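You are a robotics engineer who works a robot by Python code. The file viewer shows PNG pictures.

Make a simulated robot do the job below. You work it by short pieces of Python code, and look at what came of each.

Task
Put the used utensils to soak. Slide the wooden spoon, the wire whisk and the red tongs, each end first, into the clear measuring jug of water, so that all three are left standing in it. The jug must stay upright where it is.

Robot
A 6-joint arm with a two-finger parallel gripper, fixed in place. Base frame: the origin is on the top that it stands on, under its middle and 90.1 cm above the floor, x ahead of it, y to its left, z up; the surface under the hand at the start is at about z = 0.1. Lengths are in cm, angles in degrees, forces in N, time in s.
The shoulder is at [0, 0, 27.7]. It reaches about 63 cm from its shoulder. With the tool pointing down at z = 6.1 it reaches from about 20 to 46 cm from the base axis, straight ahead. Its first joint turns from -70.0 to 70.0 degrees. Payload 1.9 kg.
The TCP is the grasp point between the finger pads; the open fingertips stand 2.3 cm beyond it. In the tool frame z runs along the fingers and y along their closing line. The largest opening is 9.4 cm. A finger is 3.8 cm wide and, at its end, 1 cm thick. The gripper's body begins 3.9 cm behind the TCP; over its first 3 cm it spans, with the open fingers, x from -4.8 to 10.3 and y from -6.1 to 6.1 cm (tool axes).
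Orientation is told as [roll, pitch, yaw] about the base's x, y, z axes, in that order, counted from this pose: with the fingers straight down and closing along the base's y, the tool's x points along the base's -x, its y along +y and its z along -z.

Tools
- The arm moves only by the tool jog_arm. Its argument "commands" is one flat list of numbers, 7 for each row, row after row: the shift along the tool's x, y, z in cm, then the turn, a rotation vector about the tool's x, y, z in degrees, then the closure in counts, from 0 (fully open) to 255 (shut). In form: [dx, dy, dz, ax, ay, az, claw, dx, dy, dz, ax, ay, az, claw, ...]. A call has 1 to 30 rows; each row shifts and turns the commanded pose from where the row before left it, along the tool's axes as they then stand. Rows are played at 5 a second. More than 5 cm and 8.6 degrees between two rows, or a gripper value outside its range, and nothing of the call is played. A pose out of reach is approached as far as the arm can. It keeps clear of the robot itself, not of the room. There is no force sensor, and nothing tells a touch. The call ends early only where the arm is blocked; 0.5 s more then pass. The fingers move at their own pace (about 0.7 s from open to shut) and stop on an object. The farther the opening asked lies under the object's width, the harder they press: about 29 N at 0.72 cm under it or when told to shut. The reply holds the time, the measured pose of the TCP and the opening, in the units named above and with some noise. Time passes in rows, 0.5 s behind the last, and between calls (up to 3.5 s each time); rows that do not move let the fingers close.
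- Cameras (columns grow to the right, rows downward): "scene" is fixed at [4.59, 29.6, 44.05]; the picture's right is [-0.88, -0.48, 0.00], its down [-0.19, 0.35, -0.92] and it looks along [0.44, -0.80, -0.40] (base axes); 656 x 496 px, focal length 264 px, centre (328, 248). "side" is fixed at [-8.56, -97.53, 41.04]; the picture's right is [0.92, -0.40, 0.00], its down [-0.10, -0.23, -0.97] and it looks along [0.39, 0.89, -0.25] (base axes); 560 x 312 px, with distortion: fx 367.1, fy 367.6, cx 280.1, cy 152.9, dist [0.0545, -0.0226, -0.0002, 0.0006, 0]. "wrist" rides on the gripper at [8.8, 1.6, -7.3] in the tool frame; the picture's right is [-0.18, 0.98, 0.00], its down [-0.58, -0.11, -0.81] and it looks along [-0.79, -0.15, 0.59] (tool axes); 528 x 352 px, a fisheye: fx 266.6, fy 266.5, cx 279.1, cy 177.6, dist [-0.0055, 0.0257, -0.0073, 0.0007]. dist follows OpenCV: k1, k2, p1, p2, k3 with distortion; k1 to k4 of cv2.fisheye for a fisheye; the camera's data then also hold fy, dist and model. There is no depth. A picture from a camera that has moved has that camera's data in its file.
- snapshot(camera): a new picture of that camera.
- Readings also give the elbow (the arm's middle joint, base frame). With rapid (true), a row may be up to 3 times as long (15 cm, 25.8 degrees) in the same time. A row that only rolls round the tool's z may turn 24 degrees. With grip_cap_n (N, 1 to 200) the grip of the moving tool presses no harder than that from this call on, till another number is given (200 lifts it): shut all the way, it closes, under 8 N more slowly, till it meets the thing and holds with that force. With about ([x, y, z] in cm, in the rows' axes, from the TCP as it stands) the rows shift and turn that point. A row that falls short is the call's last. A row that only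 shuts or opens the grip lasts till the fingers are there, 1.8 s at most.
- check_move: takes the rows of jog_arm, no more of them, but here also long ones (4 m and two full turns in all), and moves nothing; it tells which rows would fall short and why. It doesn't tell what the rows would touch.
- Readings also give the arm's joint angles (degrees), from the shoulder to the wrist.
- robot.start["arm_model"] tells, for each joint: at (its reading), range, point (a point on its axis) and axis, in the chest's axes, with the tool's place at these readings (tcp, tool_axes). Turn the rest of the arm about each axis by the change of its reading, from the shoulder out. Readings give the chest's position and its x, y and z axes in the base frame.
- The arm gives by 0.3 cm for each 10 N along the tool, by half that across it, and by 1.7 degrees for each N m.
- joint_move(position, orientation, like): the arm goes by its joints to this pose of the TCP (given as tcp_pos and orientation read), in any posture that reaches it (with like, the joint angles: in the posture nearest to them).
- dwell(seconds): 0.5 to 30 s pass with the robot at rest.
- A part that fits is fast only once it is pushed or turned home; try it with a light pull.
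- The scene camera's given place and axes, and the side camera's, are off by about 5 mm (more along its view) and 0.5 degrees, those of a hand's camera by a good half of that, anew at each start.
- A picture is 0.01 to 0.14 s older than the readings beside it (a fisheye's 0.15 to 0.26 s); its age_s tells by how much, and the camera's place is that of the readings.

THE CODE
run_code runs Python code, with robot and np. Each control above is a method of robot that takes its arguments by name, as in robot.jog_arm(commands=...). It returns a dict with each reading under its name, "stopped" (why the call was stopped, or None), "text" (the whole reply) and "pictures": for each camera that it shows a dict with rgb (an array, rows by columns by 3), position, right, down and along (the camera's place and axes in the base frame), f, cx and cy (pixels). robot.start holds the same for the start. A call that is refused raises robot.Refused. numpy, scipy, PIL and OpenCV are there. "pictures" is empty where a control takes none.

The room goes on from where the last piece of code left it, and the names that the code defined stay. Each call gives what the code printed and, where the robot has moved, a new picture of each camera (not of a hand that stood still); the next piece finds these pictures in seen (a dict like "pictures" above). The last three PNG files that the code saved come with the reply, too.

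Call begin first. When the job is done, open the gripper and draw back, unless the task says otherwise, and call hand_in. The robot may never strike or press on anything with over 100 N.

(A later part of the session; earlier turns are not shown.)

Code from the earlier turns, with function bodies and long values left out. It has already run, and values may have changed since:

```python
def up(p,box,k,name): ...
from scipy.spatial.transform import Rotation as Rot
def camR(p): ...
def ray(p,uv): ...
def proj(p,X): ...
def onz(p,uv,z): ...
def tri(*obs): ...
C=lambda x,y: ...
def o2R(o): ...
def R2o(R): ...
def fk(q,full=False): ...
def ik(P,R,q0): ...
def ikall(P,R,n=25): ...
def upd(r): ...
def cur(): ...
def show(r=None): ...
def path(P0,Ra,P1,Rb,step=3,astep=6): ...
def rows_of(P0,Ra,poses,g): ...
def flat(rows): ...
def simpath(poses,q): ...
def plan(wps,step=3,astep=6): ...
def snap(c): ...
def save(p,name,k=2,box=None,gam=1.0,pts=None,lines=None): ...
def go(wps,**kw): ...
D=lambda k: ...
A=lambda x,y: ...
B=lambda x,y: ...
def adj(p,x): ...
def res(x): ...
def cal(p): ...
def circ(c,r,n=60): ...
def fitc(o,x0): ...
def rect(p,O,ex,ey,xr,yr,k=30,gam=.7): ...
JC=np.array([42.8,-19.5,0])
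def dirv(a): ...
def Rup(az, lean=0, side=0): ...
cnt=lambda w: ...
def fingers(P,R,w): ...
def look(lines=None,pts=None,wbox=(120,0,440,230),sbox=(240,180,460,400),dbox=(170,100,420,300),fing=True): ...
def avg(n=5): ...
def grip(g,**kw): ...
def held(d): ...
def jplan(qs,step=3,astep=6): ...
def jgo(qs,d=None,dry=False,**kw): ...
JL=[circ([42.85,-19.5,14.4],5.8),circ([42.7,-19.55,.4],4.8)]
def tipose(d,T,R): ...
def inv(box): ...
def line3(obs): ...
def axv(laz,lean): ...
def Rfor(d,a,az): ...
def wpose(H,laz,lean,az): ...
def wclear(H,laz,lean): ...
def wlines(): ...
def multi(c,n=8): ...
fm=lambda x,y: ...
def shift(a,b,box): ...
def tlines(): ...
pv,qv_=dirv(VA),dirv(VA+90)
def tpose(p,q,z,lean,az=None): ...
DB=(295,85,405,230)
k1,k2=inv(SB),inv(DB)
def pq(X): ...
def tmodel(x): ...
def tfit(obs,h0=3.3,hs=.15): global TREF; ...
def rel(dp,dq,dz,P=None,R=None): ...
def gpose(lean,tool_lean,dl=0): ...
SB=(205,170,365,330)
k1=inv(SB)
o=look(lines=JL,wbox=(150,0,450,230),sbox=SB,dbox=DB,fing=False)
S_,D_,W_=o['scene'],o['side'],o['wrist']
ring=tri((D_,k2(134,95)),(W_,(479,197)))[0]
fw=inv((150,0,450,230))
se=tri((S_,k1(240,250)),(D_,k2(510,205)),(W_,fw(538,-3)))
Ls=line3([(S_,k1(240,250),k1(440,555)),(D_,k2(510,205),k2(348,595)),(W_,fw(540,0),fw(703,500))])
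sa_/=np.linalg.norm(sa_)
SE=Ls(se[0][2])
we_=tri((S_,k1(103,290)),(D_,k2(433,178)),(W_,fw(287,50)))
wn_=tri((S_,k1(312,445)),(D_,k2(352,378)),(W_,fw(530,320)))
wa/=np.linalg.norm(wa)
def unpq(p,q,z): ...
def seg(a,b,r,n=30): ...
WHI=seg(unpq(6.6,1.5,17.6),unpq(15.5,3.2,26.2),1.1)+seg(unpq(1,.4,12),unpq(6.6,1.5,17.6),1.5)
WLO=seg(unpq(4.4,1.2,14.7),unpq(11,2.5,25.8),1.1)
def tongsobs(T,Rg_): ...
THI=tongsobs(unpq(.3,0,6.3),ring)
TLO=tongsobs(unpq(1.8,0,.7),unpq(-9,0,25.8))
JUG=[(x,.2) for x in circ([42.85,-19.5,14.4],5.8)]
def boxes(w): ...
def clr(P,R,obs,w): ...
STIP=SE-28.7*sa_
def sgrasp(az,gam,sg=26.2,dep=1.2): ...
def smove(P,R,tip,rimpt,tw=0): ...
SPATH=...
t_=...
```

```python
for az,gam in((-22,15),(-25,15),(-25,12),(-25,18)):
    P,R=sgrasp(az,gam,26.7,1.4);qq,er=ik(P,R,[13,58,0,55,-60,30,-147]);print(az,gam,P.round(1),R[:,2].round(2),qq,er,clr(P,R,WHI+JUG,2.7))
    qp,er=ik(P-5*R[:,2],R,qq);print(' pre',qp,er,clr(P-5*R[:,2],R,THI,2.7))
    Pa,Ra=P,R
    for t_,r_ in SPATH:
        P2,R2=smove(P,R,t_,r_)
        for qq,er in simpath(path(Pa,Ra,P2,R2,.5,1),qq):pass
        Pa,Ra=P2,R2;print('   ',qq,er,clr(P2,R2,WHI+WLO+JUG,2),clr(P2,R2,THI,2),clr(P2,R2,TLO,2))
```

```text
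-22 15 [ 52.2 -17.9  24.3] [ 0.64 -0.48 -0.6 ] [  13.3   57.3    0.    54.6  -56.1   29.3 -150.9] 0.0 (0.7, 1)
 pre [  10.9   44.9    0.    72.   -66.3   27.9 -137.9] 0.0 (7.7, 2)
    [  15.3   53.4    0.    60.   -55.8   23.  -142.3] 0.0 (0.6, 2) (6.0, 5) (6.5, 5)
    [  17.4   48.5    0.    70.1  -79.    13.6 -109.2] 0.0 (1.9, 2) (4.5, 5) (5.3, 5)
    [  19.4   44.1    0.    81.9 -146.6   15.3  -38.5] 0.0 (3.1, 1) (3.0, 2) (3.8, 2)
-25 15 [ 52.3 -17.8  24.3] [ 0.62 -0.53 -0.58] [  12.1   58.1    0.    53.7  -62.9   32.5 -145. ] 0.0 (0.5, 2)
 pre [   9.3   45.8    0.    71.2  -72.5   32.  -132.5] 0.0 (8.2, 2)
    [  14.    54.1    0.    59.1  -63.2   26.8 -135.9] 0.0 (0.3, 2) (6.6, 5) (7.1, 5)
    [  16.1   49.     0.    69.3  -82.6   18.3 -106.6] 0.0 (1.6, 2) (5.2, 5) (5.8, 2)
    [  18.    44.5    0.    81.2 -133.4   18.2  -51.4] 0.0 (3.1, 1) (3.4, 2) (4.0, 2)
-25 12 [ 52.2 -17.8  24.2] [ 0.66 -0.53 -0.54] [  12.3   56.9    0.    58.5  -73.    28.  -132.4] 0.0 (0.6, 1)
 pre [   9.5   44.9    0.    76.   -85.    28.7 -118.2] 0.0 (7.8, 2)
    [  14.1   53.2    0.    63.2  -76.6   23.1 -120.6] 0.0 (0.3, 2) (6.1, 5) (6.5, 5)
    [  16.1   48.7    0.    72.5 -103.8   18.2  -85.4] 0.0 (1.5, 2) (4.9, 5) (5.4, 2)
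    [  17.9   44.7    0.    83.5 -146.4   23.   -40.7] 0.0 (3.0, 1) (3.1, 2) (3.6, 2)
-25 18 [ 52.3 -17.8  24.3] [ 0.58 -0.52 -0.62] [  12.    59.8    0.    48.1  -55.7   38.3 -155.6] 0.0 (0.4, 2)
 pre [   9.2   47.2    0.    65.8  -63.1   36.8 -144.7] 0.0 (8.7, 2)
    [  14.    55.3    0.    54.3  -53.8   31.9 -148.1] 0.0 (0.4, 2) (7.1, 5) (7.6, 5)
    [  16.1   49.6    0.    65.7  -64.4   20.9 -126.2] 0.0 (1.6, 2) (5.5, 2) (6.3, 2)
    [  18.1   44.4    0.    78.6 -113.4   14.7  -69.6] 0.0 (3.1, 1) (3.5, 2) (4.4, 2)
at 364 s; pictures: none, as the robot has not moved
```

```python
PS,RS=sgrasp(-23,16,26.7,1.4)
qg,er=ik(PS,RS,[13,58,0,55,-60,30,-147]);print(qg,er)
qp,er=ik(PS-5*RS[:,2],RS,qg);print(qp,er)
qp2,er=ik(PS-9*RS[:,2]+[0,0,2],RS,qp);print(qp2,er)
SPO=seg(STIP+14*sa_,SE,.9)
_,_,poses,Q=jplan([qp2,qp],step=1.5,astep=4)
print([clr(P,R,WHI+THI+SPO+JUG,3)[0] for P,R in poses],[round((P+R@[12,1.6,-9])[2]) for P,R in poses])
grip(cnt(2.9))
jgo([qp2,qp],step=1.5,astep=4);avg(2)
go([(PS-4*RS[:,2],RS)],step=.5)
show(avg(3))
o=look(lines=[np.linspace(STIP+10*sa_,SE,10)],sbox=(205,150,335,280),dbox=(300,70,410,180))
```

```text
[  12.8   58.1    0.    52.6  -55.9   32.2 -152.4] 0.0
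[  10.3   45.6    0.    70.1  -65.    30.8 -140.3] 0.0
[   8.    35.6    0.    76.6  -62.2   35.2 -144.9] 0.0
[3.1, 3.1, 3.4, 4.1, 4.9, 5.7, 6.7, 6.7, 6.0, 4.8, 3.6, 2.5, 1.3] [48, 48, 48, 47, 47, 47, 47, 47, 46, 45, 44, 43, 42]
t 366.1 P [37.09, -13.57, 33.01] o [0.2, 61.6, 172.0] w 2.88 q [26.9, 13.1, 0.0, 117.4, -51.6, -22.6, -127.8] stop None
t 369.2 P [49.15, -15.32, 27.23] o [28.5, 46.3, 178.5] w 2.88 q [10.2, 45.8, 0.0, 69.9, -64.8, 30.7, -140.3] stop None
t 371.2 P [49.79, -15.8, 26.85] o [28.5, 46.5, 178.6] w 2.88 q [10.9, 47.8, 0.0, 67.0, -63.1, 30.7, -142.5] stop None
t 372.7 P [ 49.79 -15.77  26.82] o [ 28.4  46.3 178.6] w 2.88 q [10.8, 47.8, 0.0, 67.1, -63.1, 30.7, -142.4] stop None
at 373 s; pictures: scene, wrist, side, a.png, b.png, c.png
```

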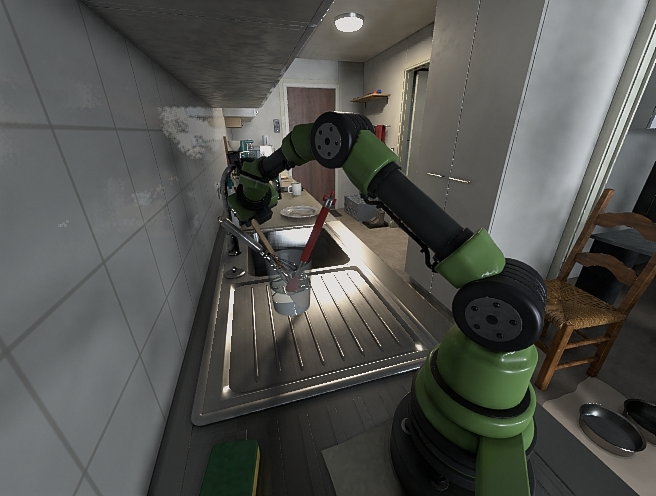

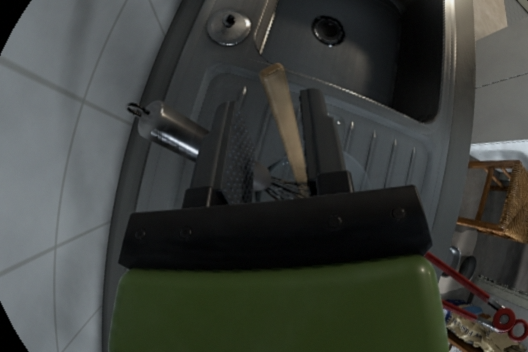

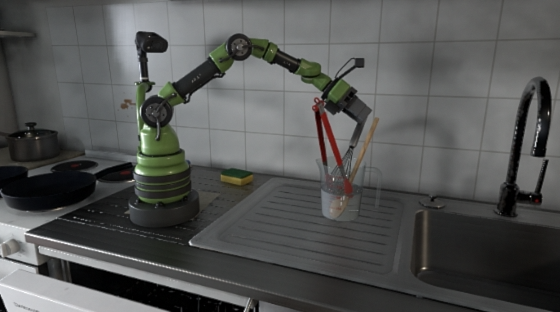

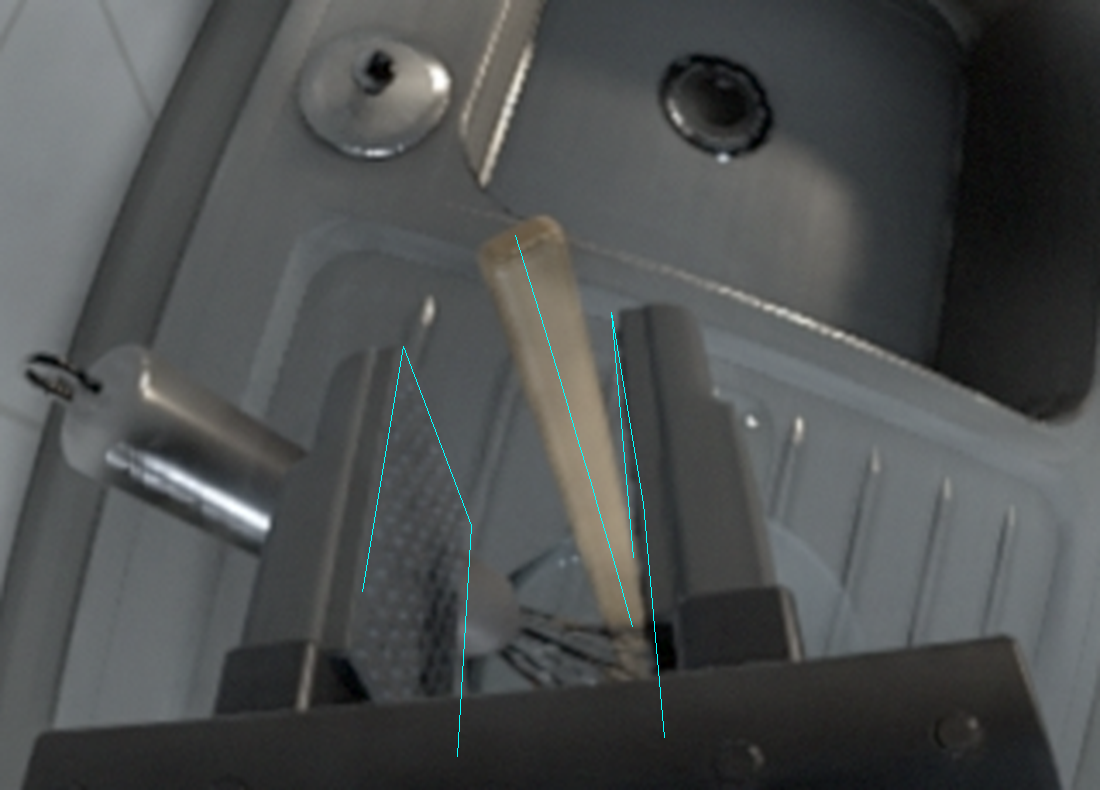

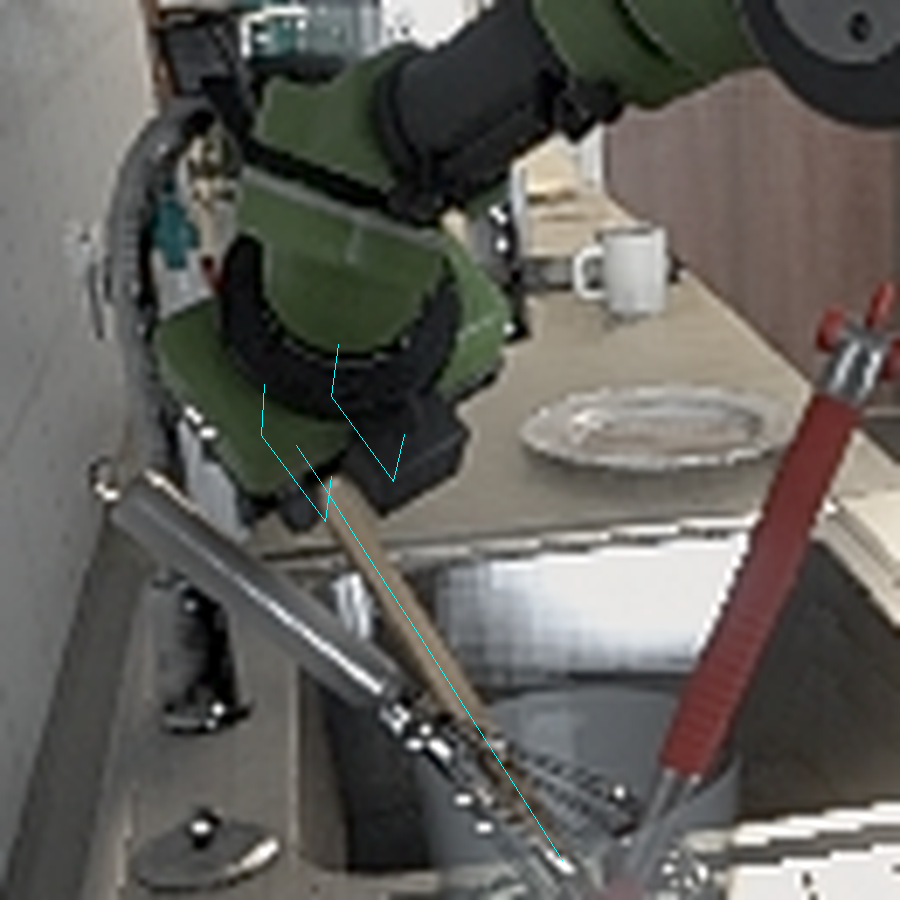

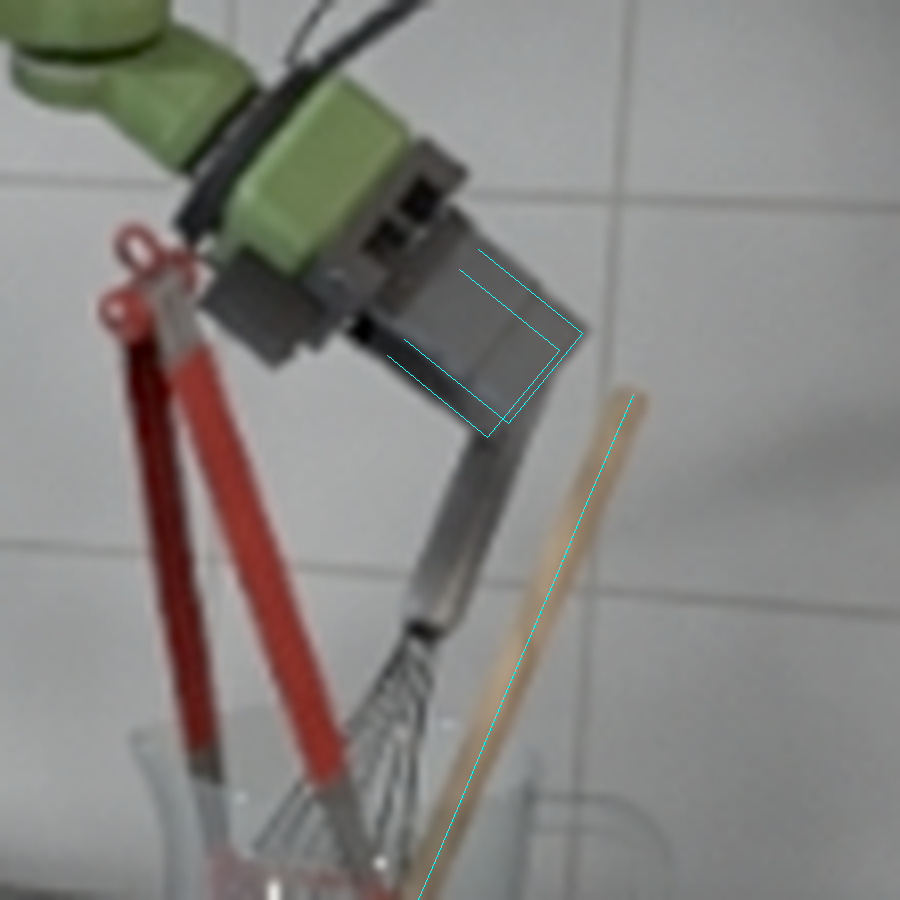

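```python
PS2=PS+.12*RS[:,1]-.1*RS[:,2]
go([(PS2,RS)],step=.4);show(avg(2))
w_a=snap('wrist')
grip(cnt(2.1),grip_cap_n=8);grip(255);grip(255,grip_cap_n=26)
show(avg(3));PS2,RS2=cur()
o=look(lines=JL,sbox=SB,dbox=DB,fing=False)
```

```text
t 375.6 P [52.08, -17.96, 24.3] o [29.1, 46.5, 178.5] w 2.88 q [12.8, 57.6, 0.0, 53.8, -57.9, 31.8, -150.1] stop None
t 376.6 P [ 52.09 -17.95  24.3 ] o [ 29.05  46.5  178.5 ] w 2.88 q [12.8, 57.6, 0.0, 53.8, -57.9, 31.8, -150.0] stop None
t 378.1 P [52.09, -17.95, 24.3] o [29.0, 46.5, 178.5] w 2.25 q [12.8, 57.6, 0.0, 53.8, -57.9, 31.8, -150.0] stop None
t 379.7 P [52.09, -17.94, 24.31] o [28.8, 46.6, 178.3] w 1.59 q [12.8, 57.6, 0.0, 53.8, -57.8, 31.7, -149.9] stop None
t 380.6 P [52.11, -17.93, 24.31] o [28.7, 46.6, 178.1] w 1.5 q [12.8, 57.8, 0.0, 53.4, -57.3, 32.2, -150.6] stop None
t 382.1 P [ 52.11 -17.93  24.32] o [ 28.767  46.567 178.1  ] w 1.5 q [12.8, 57.8, 0.0, 53.3, -57.3, 32.2, -150.6] stop None
at 383 s; pictures: scene, wrist, side, a.png, b.png, c.png
```

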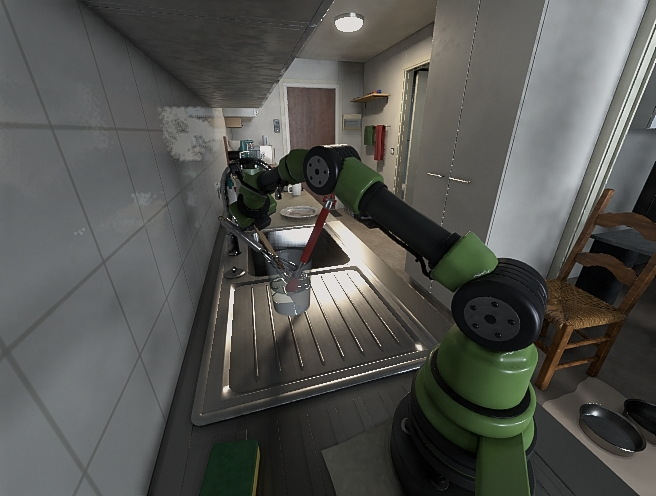

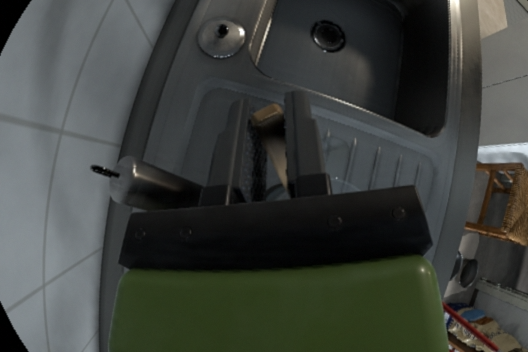

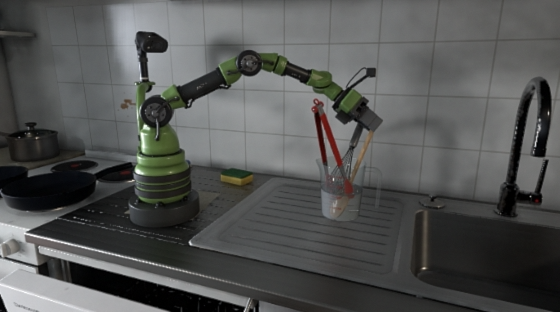

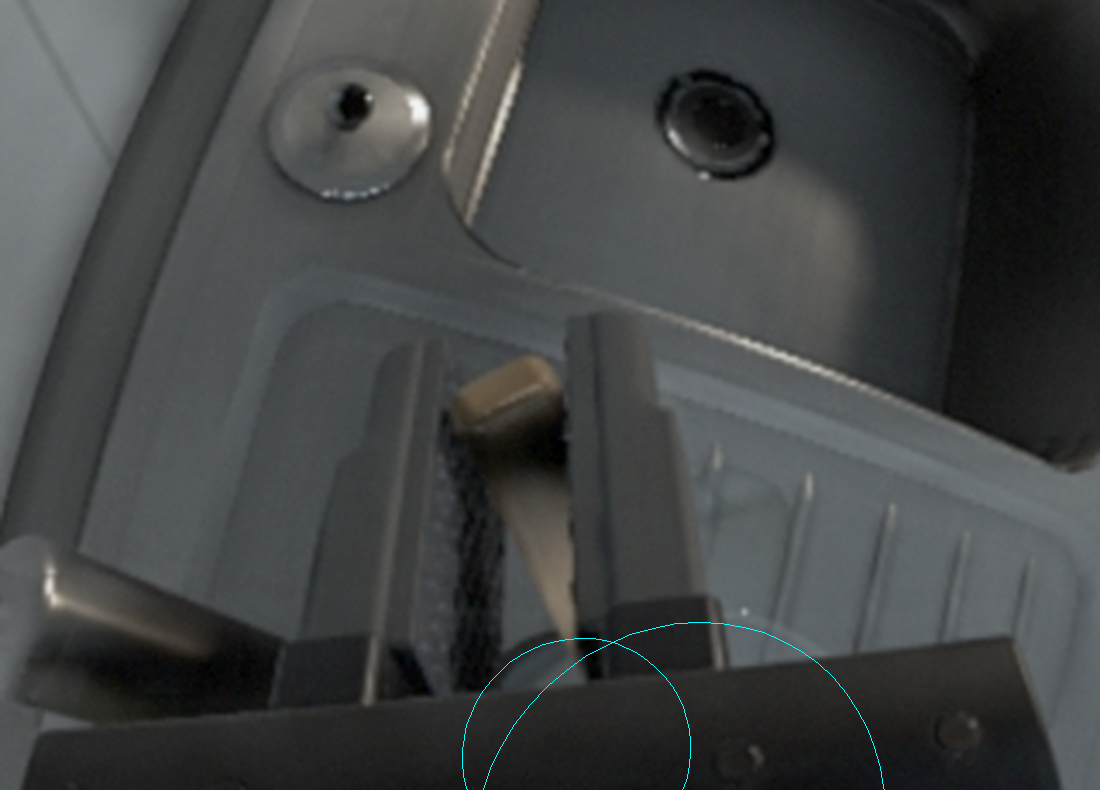

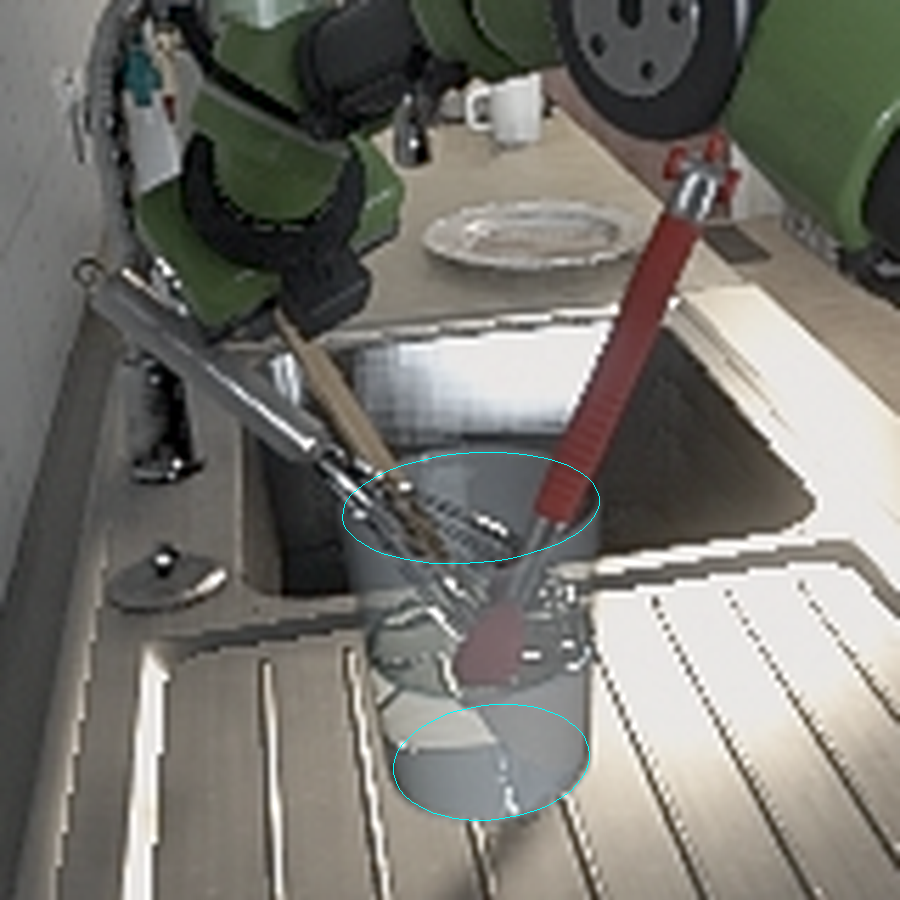

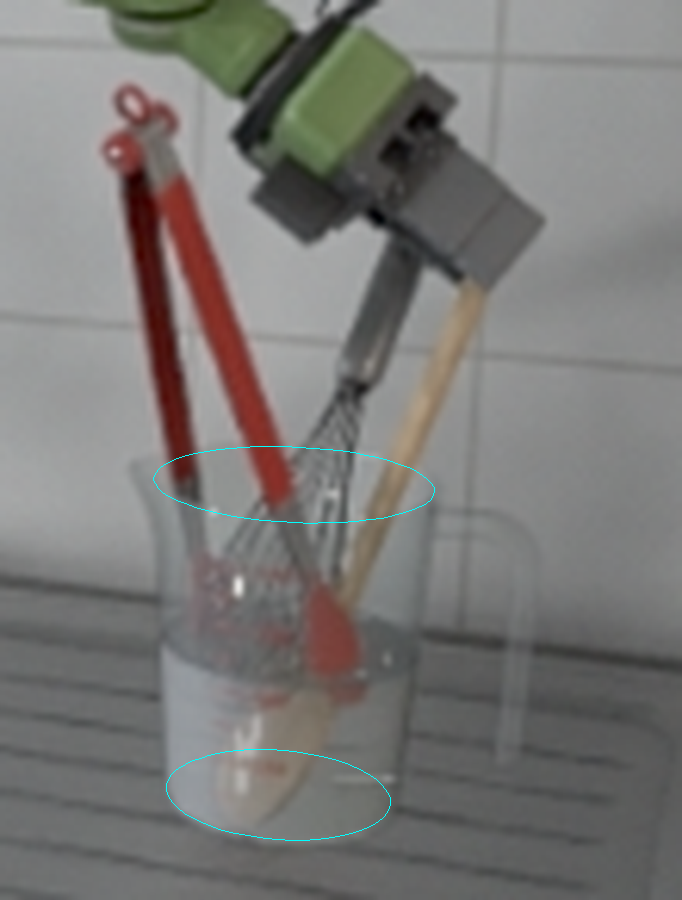

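```python
SPATH=[(unpq(-1.5,-.4,.75),unpq(4.5,-2.15,14.4)),(unpq(.4,-.2,.75),unpq(4.5,-2.1,14.4)),(unpq(2.5,-.3,.75),unpq(4.5,-2.0,14.4))]
go([smove(PS2,RS2,*SPATH[0]),smove(PS2,RS2,*SPATH[1])],step=.25,astep=.7)
robot.dwell(seconds=1.5);show(avg(2))
SPL=lambda:(lambda P,R:[np.linspace(P+R@RS2.T@(STIP-PS2),P+R@RS2.T@(SE-PS2),12)])(*cur())
o=look(lines=JL+SPL(),sbox=SB,dbox=DB,fing=False)
```

```text
t 387.2 P [50.64, -19.49, 26.96] o [14.1, 57.0, 164.1] w 1.5 q [17.0, 49.6, 0.0, 66.5, -67.4, 16.9, -122.5] stop None
t 389.7 P [ 50.64 -19.49  26.96] o [ 14.1  57.  164.2] w 1.5 q [17.0, 49.6, 0.0, 66.5, -67.4, 16.9, -122.6] stop None
at 390 s; pictures: scene, wrist, side, a.png, b.png, c.png
```

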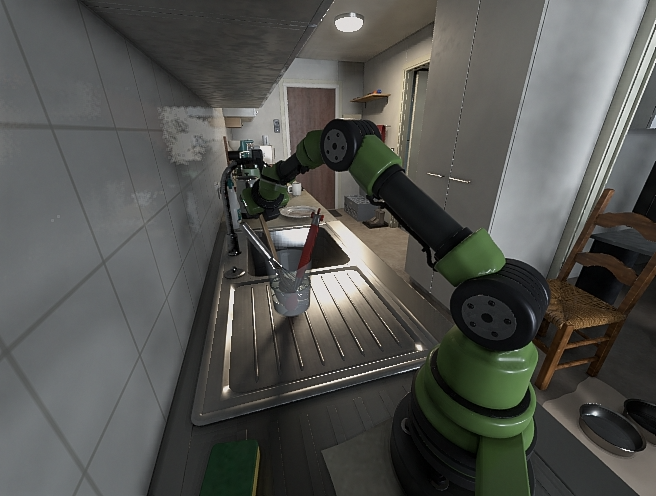

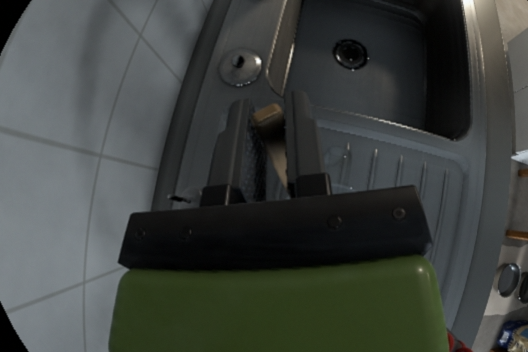

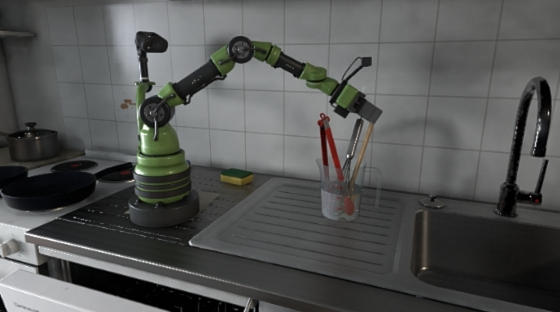

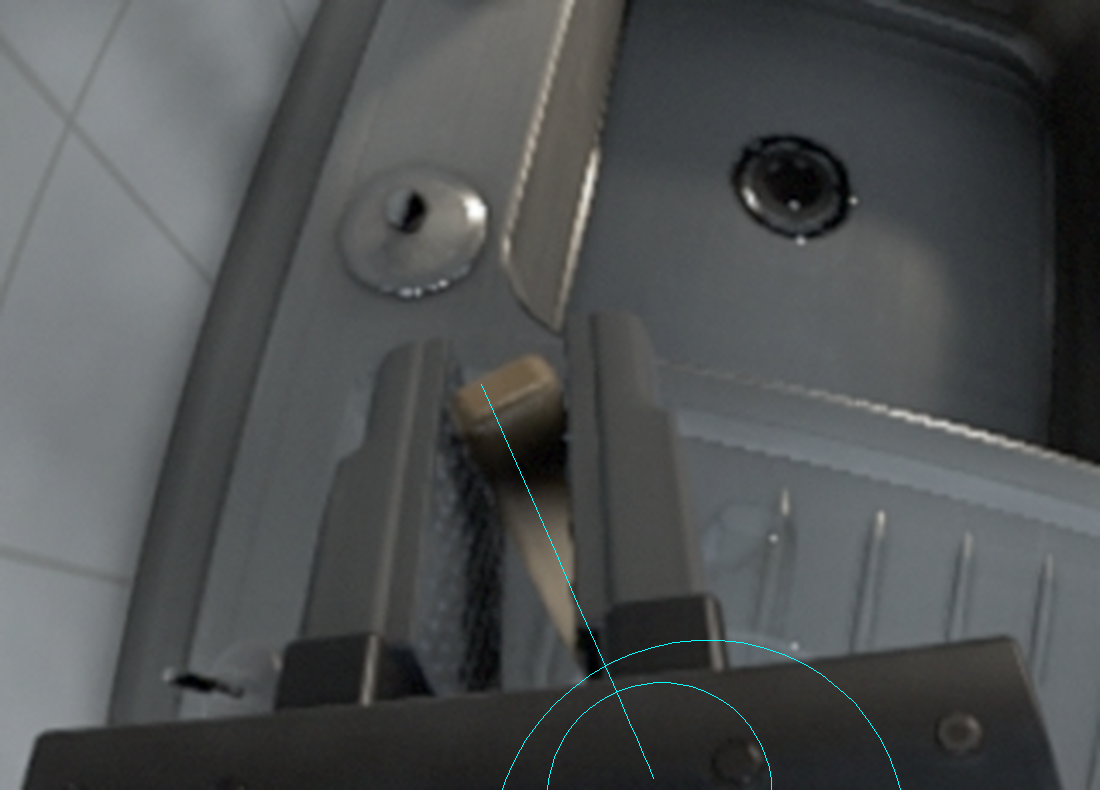

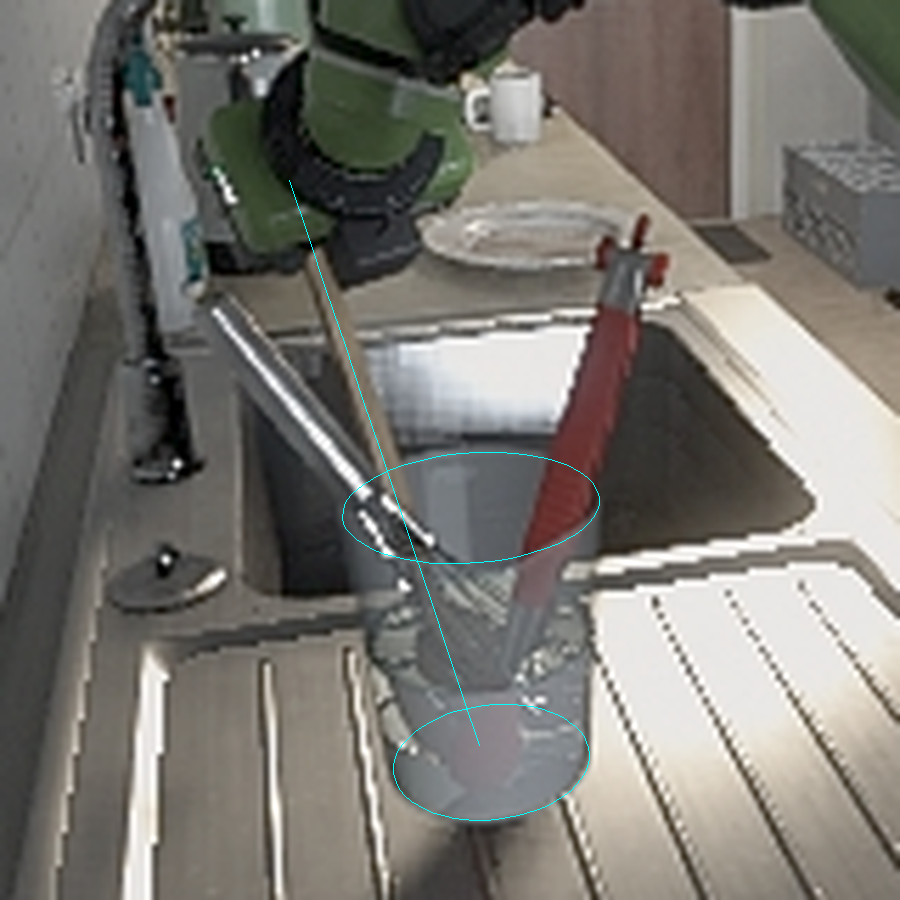

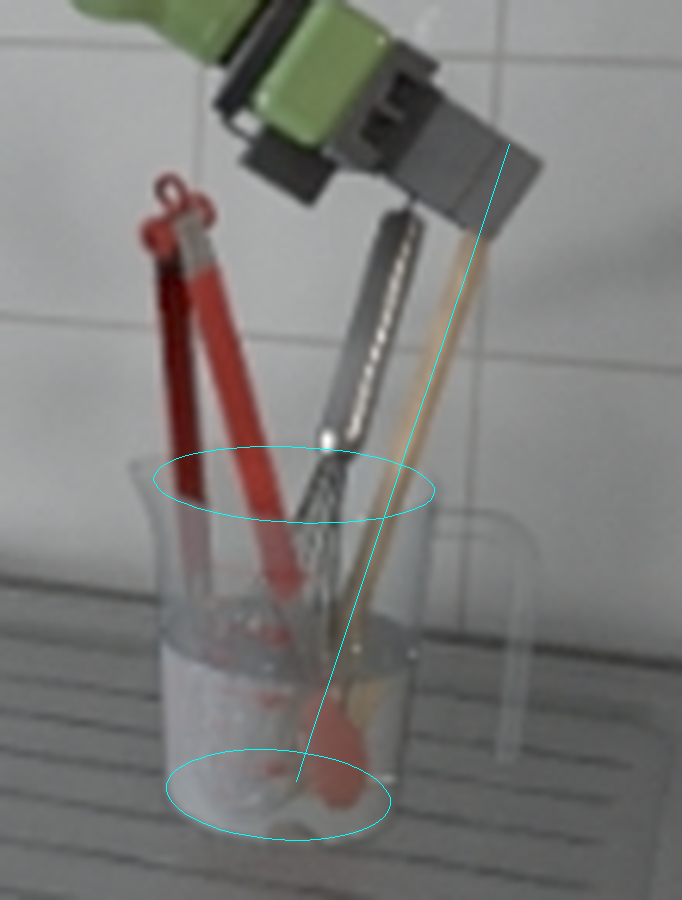

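```python
def meas(o,we,wn,rg,sl=None):
    S_,D_=o['scene'],o['side']
    a=tri((S_,k1(*we[0])),(D_,k2(*we[1])));b=tri((S_,k1(*wn[0])),(D_,k2(*wn[1])));wa=a[0]-b[0];wa/=np.linalg.norm(wa)
    print('whisk end',pq(a[0]),a[1],'neck',pq(b[0]),b[1],'lean',np.degrees(np.arccos(wa[2])).round(1),'tip',pq(b[0]-16.5*wa))
    r=tri((S_,k1(*rg[0])),(D_,k2(*rg[1])));print('ring',pq(r[0]),r[1])
    if sl:
        c=tri((S_,k1(*sl[0])),(D_,k2(*sl[1])));print('left sleeve end',pq(c[0]),c[1])
meas(o,((217,308),(405,213)),((385,520),(335,450)),((641,230),(170,189)))
go([smove(PS2,RS2,unpq(1.5,-.2,.75),unpq(4.5,-2.1,14.4))],step=.2,astep=.5)
robot.dwell(seconds=2);show(avg(2))
o=look(lines=JL,sbox=SB,dbox=DB,fing=False)
```

```text
whisk end [10.22  1.74 24.18] [0.22, 0.22] neck [ 4.09  0.94 14.34] [0.55, 0.55] lean 32.2 tip [-4.62 -0.2   0.37]
ring [-8.03  0.56 27.63] [0.01, 0.01]
t 392.6 P [49.56, -19.63, 27.16] o [8.9, 59.6, 159.2] w 1.5 q [18.2, 46.8, 0.0, 73.3, -91.4, 13.1, -93.8] stop None
t 395.6 P [ 49.57 -19.61  27.17] o [  8.9  59.7 159.2] w 1.5 q [18.2, 46.8, 0.0, 73.3, -91.4, 13.1, -93.8] stop None
at 396 s; pictures: scene, wrist, side, a.png, b.png, c.png
```

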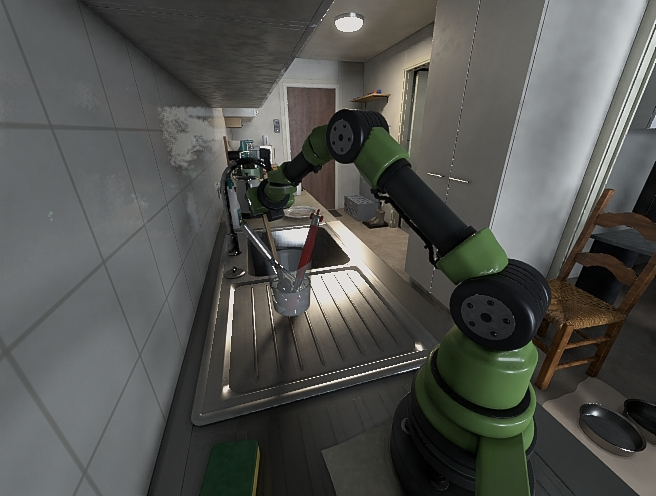

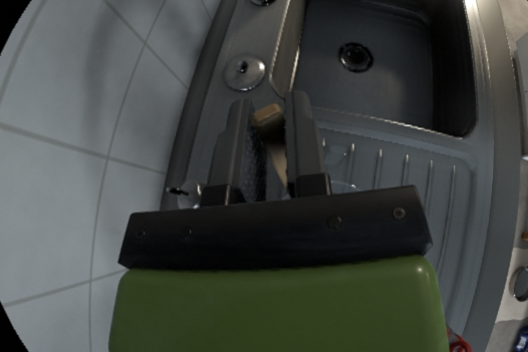

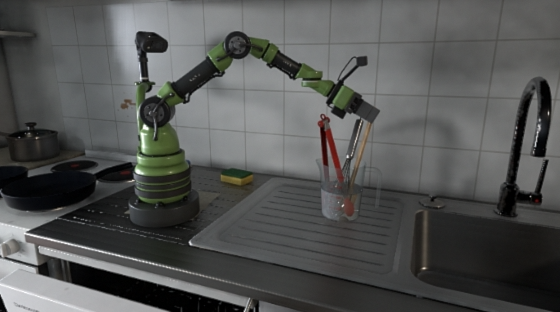

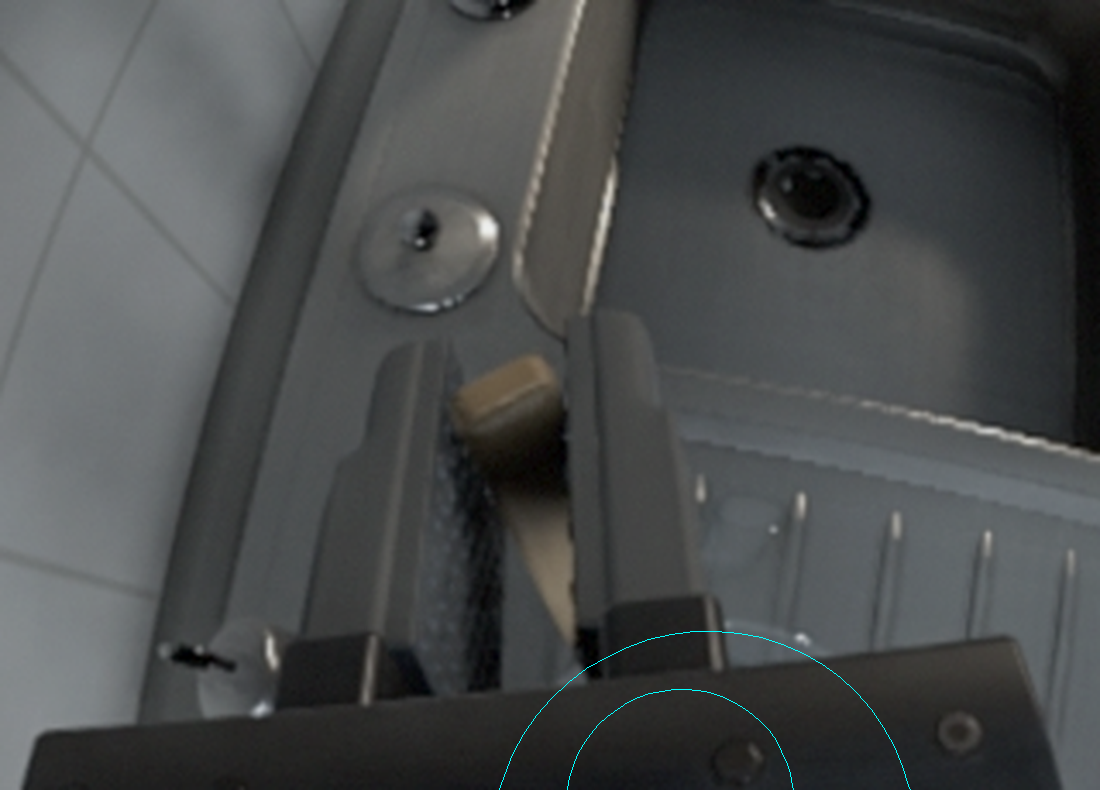

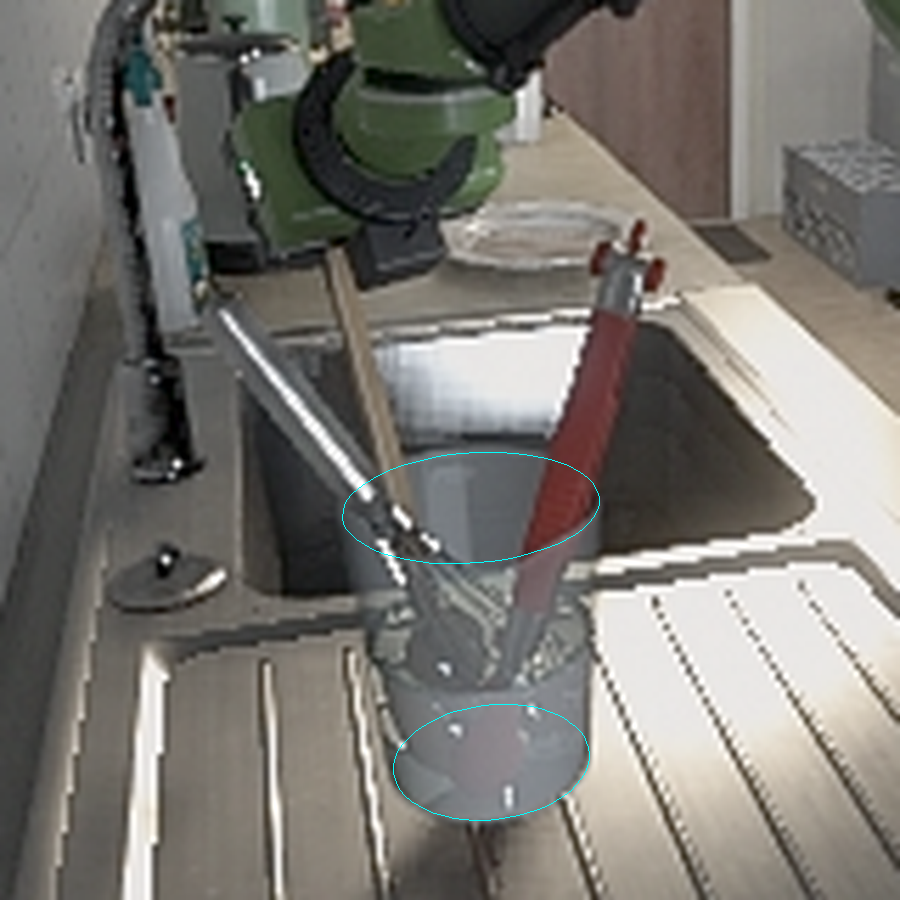

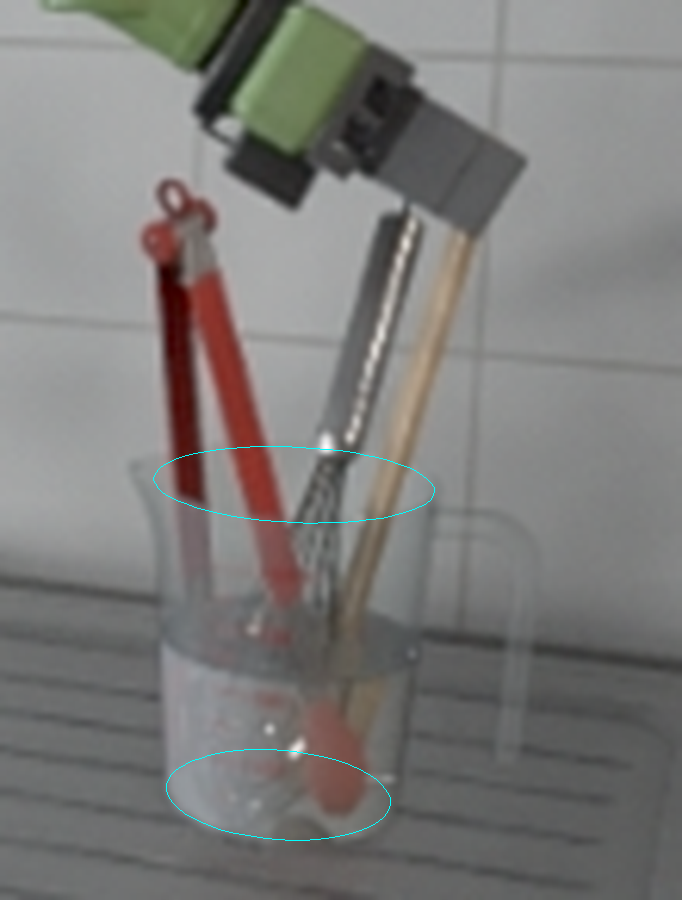

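```python
go([smove(PS2,RS2,unpq(.6,-.3,.6),unpq(4.6,-2.15,14.4))],step=.2,astep=.5)
avg(2)
grip(cnt(1.95));grip(cnt(2.9))
robot.dwell(seconds=2);avg(2);P_,R_=cur()
o=look(lines=JL,sbox=SB,dbox=DB,fing=False)
```

```text
t 398.1 P [50.47, -19.54, 26.72] o [13.7, 57.5, 163.1] w 1.5 q [16.9, 49.3, 0.0, 67.9, -73.5, 16.9, -115.7] stop None
t 400.3 P [50.34, -19.53, 26.81] o [14.4, 57.2, 163.8] w 1.98 q [17.0, 49.3, 0.0, 67.8, -72.6, 17.2, -117.2] stop None
t 401.5 P [50.34, -19.53, 26.81] o [14.4, 57.2, 163.8] w 2.89 q [17.0, 49.3, 0.0, 67.8, -72.6, 17.2, -117.2] stop None
at 405 s; pictures: scene, wrist, side, a.png, b.png, c.png
```

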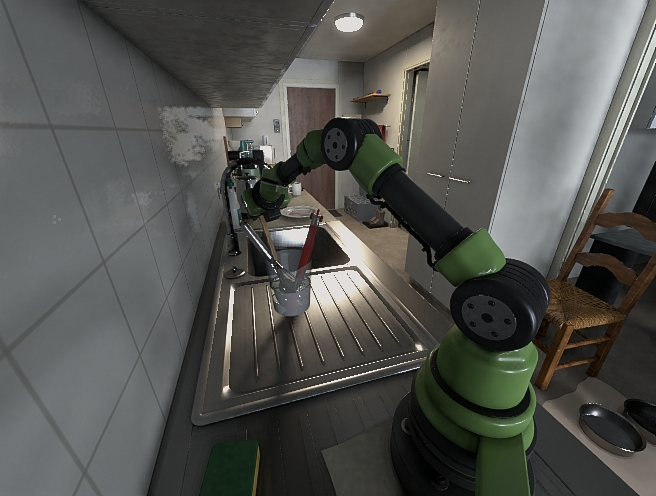

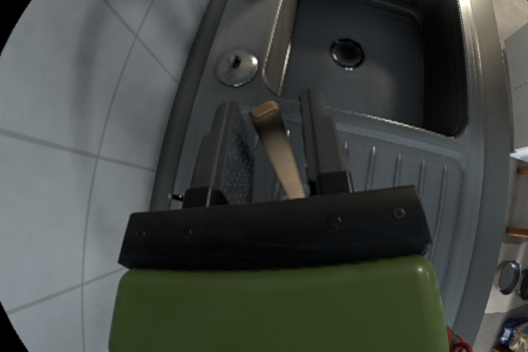

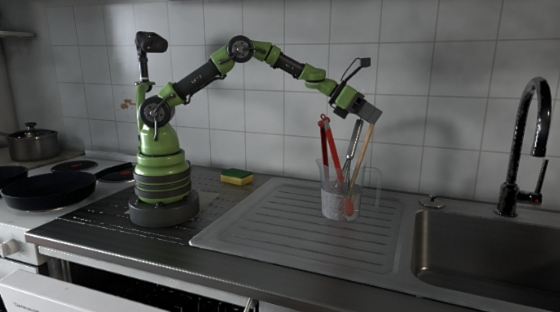

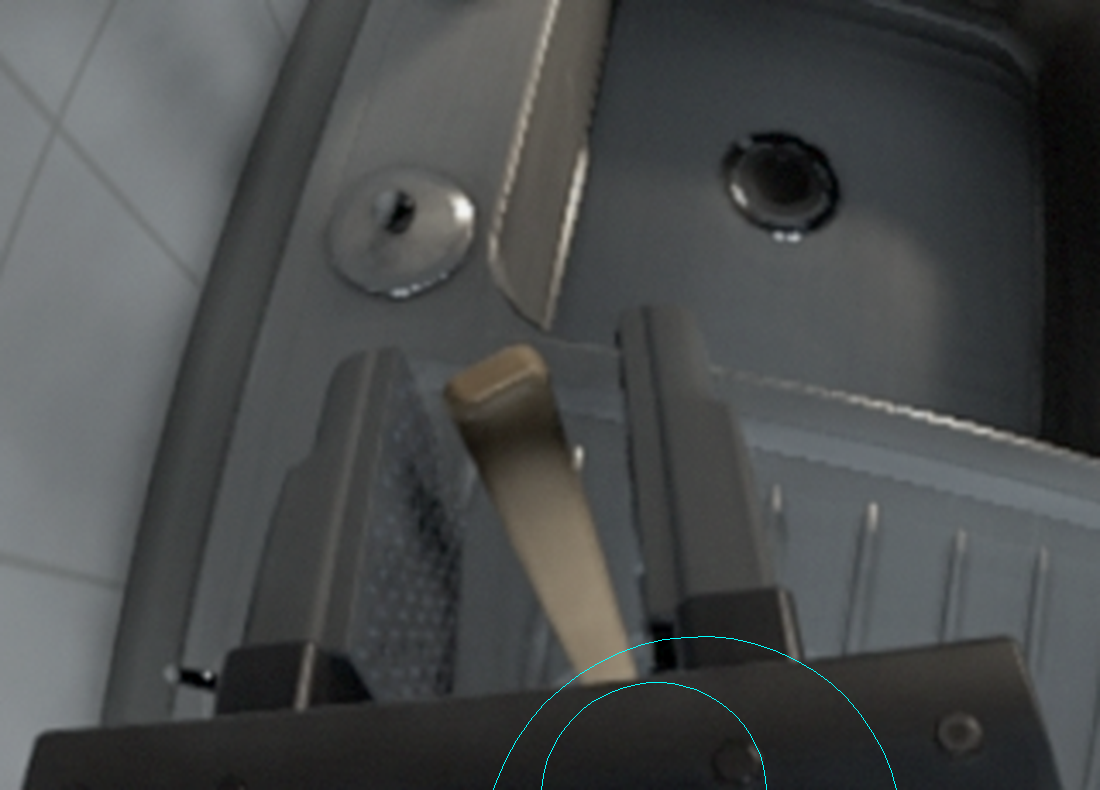

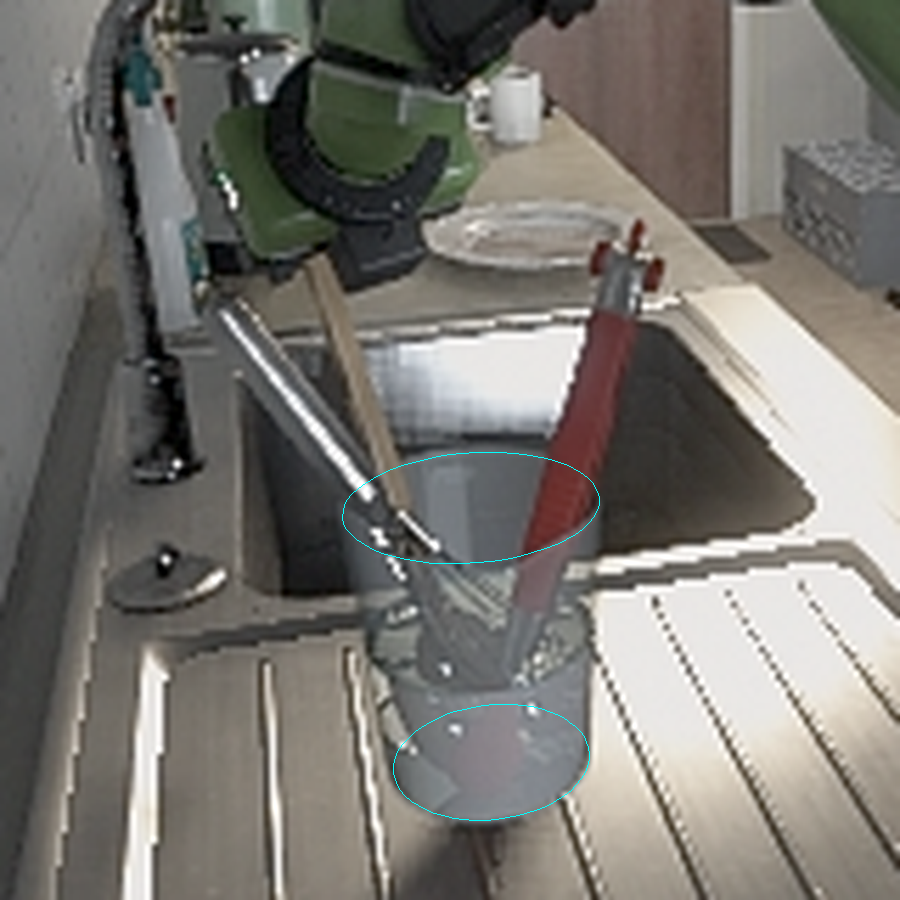

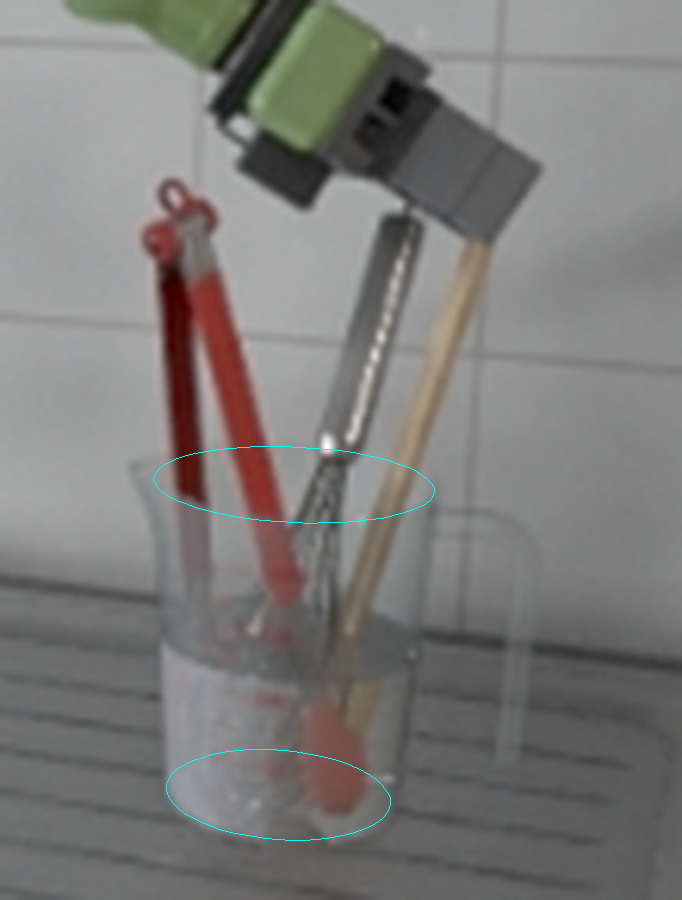

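```python
import inspect
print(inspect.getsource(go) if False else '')
print(P_, R_)
try:
    print(cur())
except Exception as e: print('cur err', e)
try:
    r=go([(P_-4.5*R_[:,2],R_)],step=.5,dry=True)
    print(r)
except Exception as e: print('err', e)
print(P_-4.5*R_[:,2], P_-8*R_[:,2])
```

```text
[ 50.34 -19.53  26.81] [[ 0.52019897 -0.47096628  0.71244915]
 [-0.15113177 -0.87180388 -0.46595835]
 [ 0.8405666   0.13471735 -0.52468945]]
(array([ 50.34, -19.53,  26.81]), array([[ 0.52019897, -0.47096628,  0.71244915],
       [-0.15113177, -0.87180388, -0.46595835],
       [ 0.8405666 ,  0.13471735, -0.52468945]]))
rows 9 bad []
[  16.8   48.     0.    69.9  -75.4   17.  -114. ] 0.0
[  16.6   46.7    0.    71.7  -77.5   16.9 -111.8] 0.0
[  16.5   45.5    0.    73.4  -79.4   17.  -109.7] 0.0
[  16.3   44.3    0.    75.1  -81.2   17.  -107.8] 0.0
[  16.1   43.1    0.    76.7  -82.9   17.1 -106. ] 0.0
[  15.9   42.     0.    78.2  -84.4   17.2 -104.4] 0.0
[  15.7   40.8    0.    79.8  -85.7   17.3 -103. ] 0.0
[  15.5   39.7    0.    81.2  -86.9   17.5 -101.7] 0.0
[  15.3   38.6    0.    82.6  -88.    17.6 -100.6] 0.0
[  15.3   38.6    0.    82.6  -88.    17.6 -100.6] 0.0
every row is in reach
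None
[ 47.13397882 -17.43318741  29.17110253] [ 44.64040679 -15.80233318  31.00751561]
at 405 s; pictures: scene, wrist, side
```

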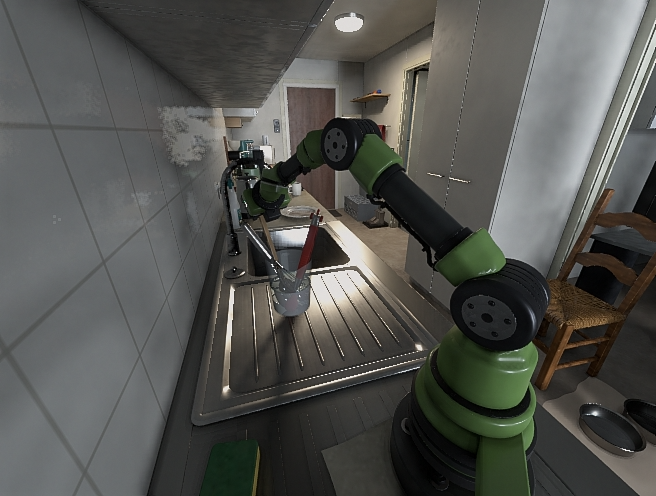

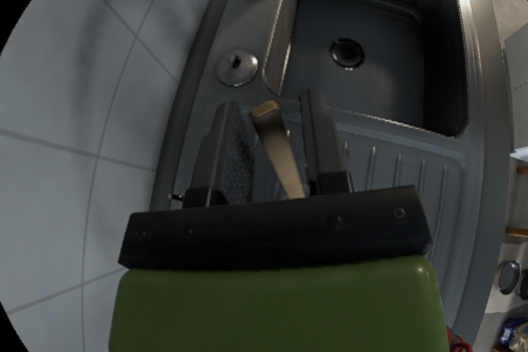

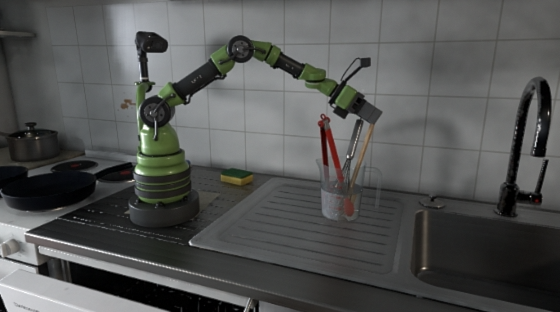

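```python
go([(P_-4.5*R_[:,2],R_)],step=.5)
print(cur())
pics=look(lines=JL,sbox=SB,dbox=DB,fing=False)
```

```text
t 407.3 P [47.17, -17.37, 29.26] o [14.4, 57.2, 163.8] w 2.89 q [15.3, 38.4, 0.0, 82.5, -87.1, 17.7, -101.5] stop None
(array([ 47.17, -17.37,  29.26]), array([[ 0.52019897, -0.47096628,  0.71244915],
       [-0.15113177, -0.87180388, -0.46595835],
       [ 0.8405666 ,  0.13471735, -0.52468945]]))
at 408 s; pictures: scene, wrist, side, a.png, b.png, c.png
```

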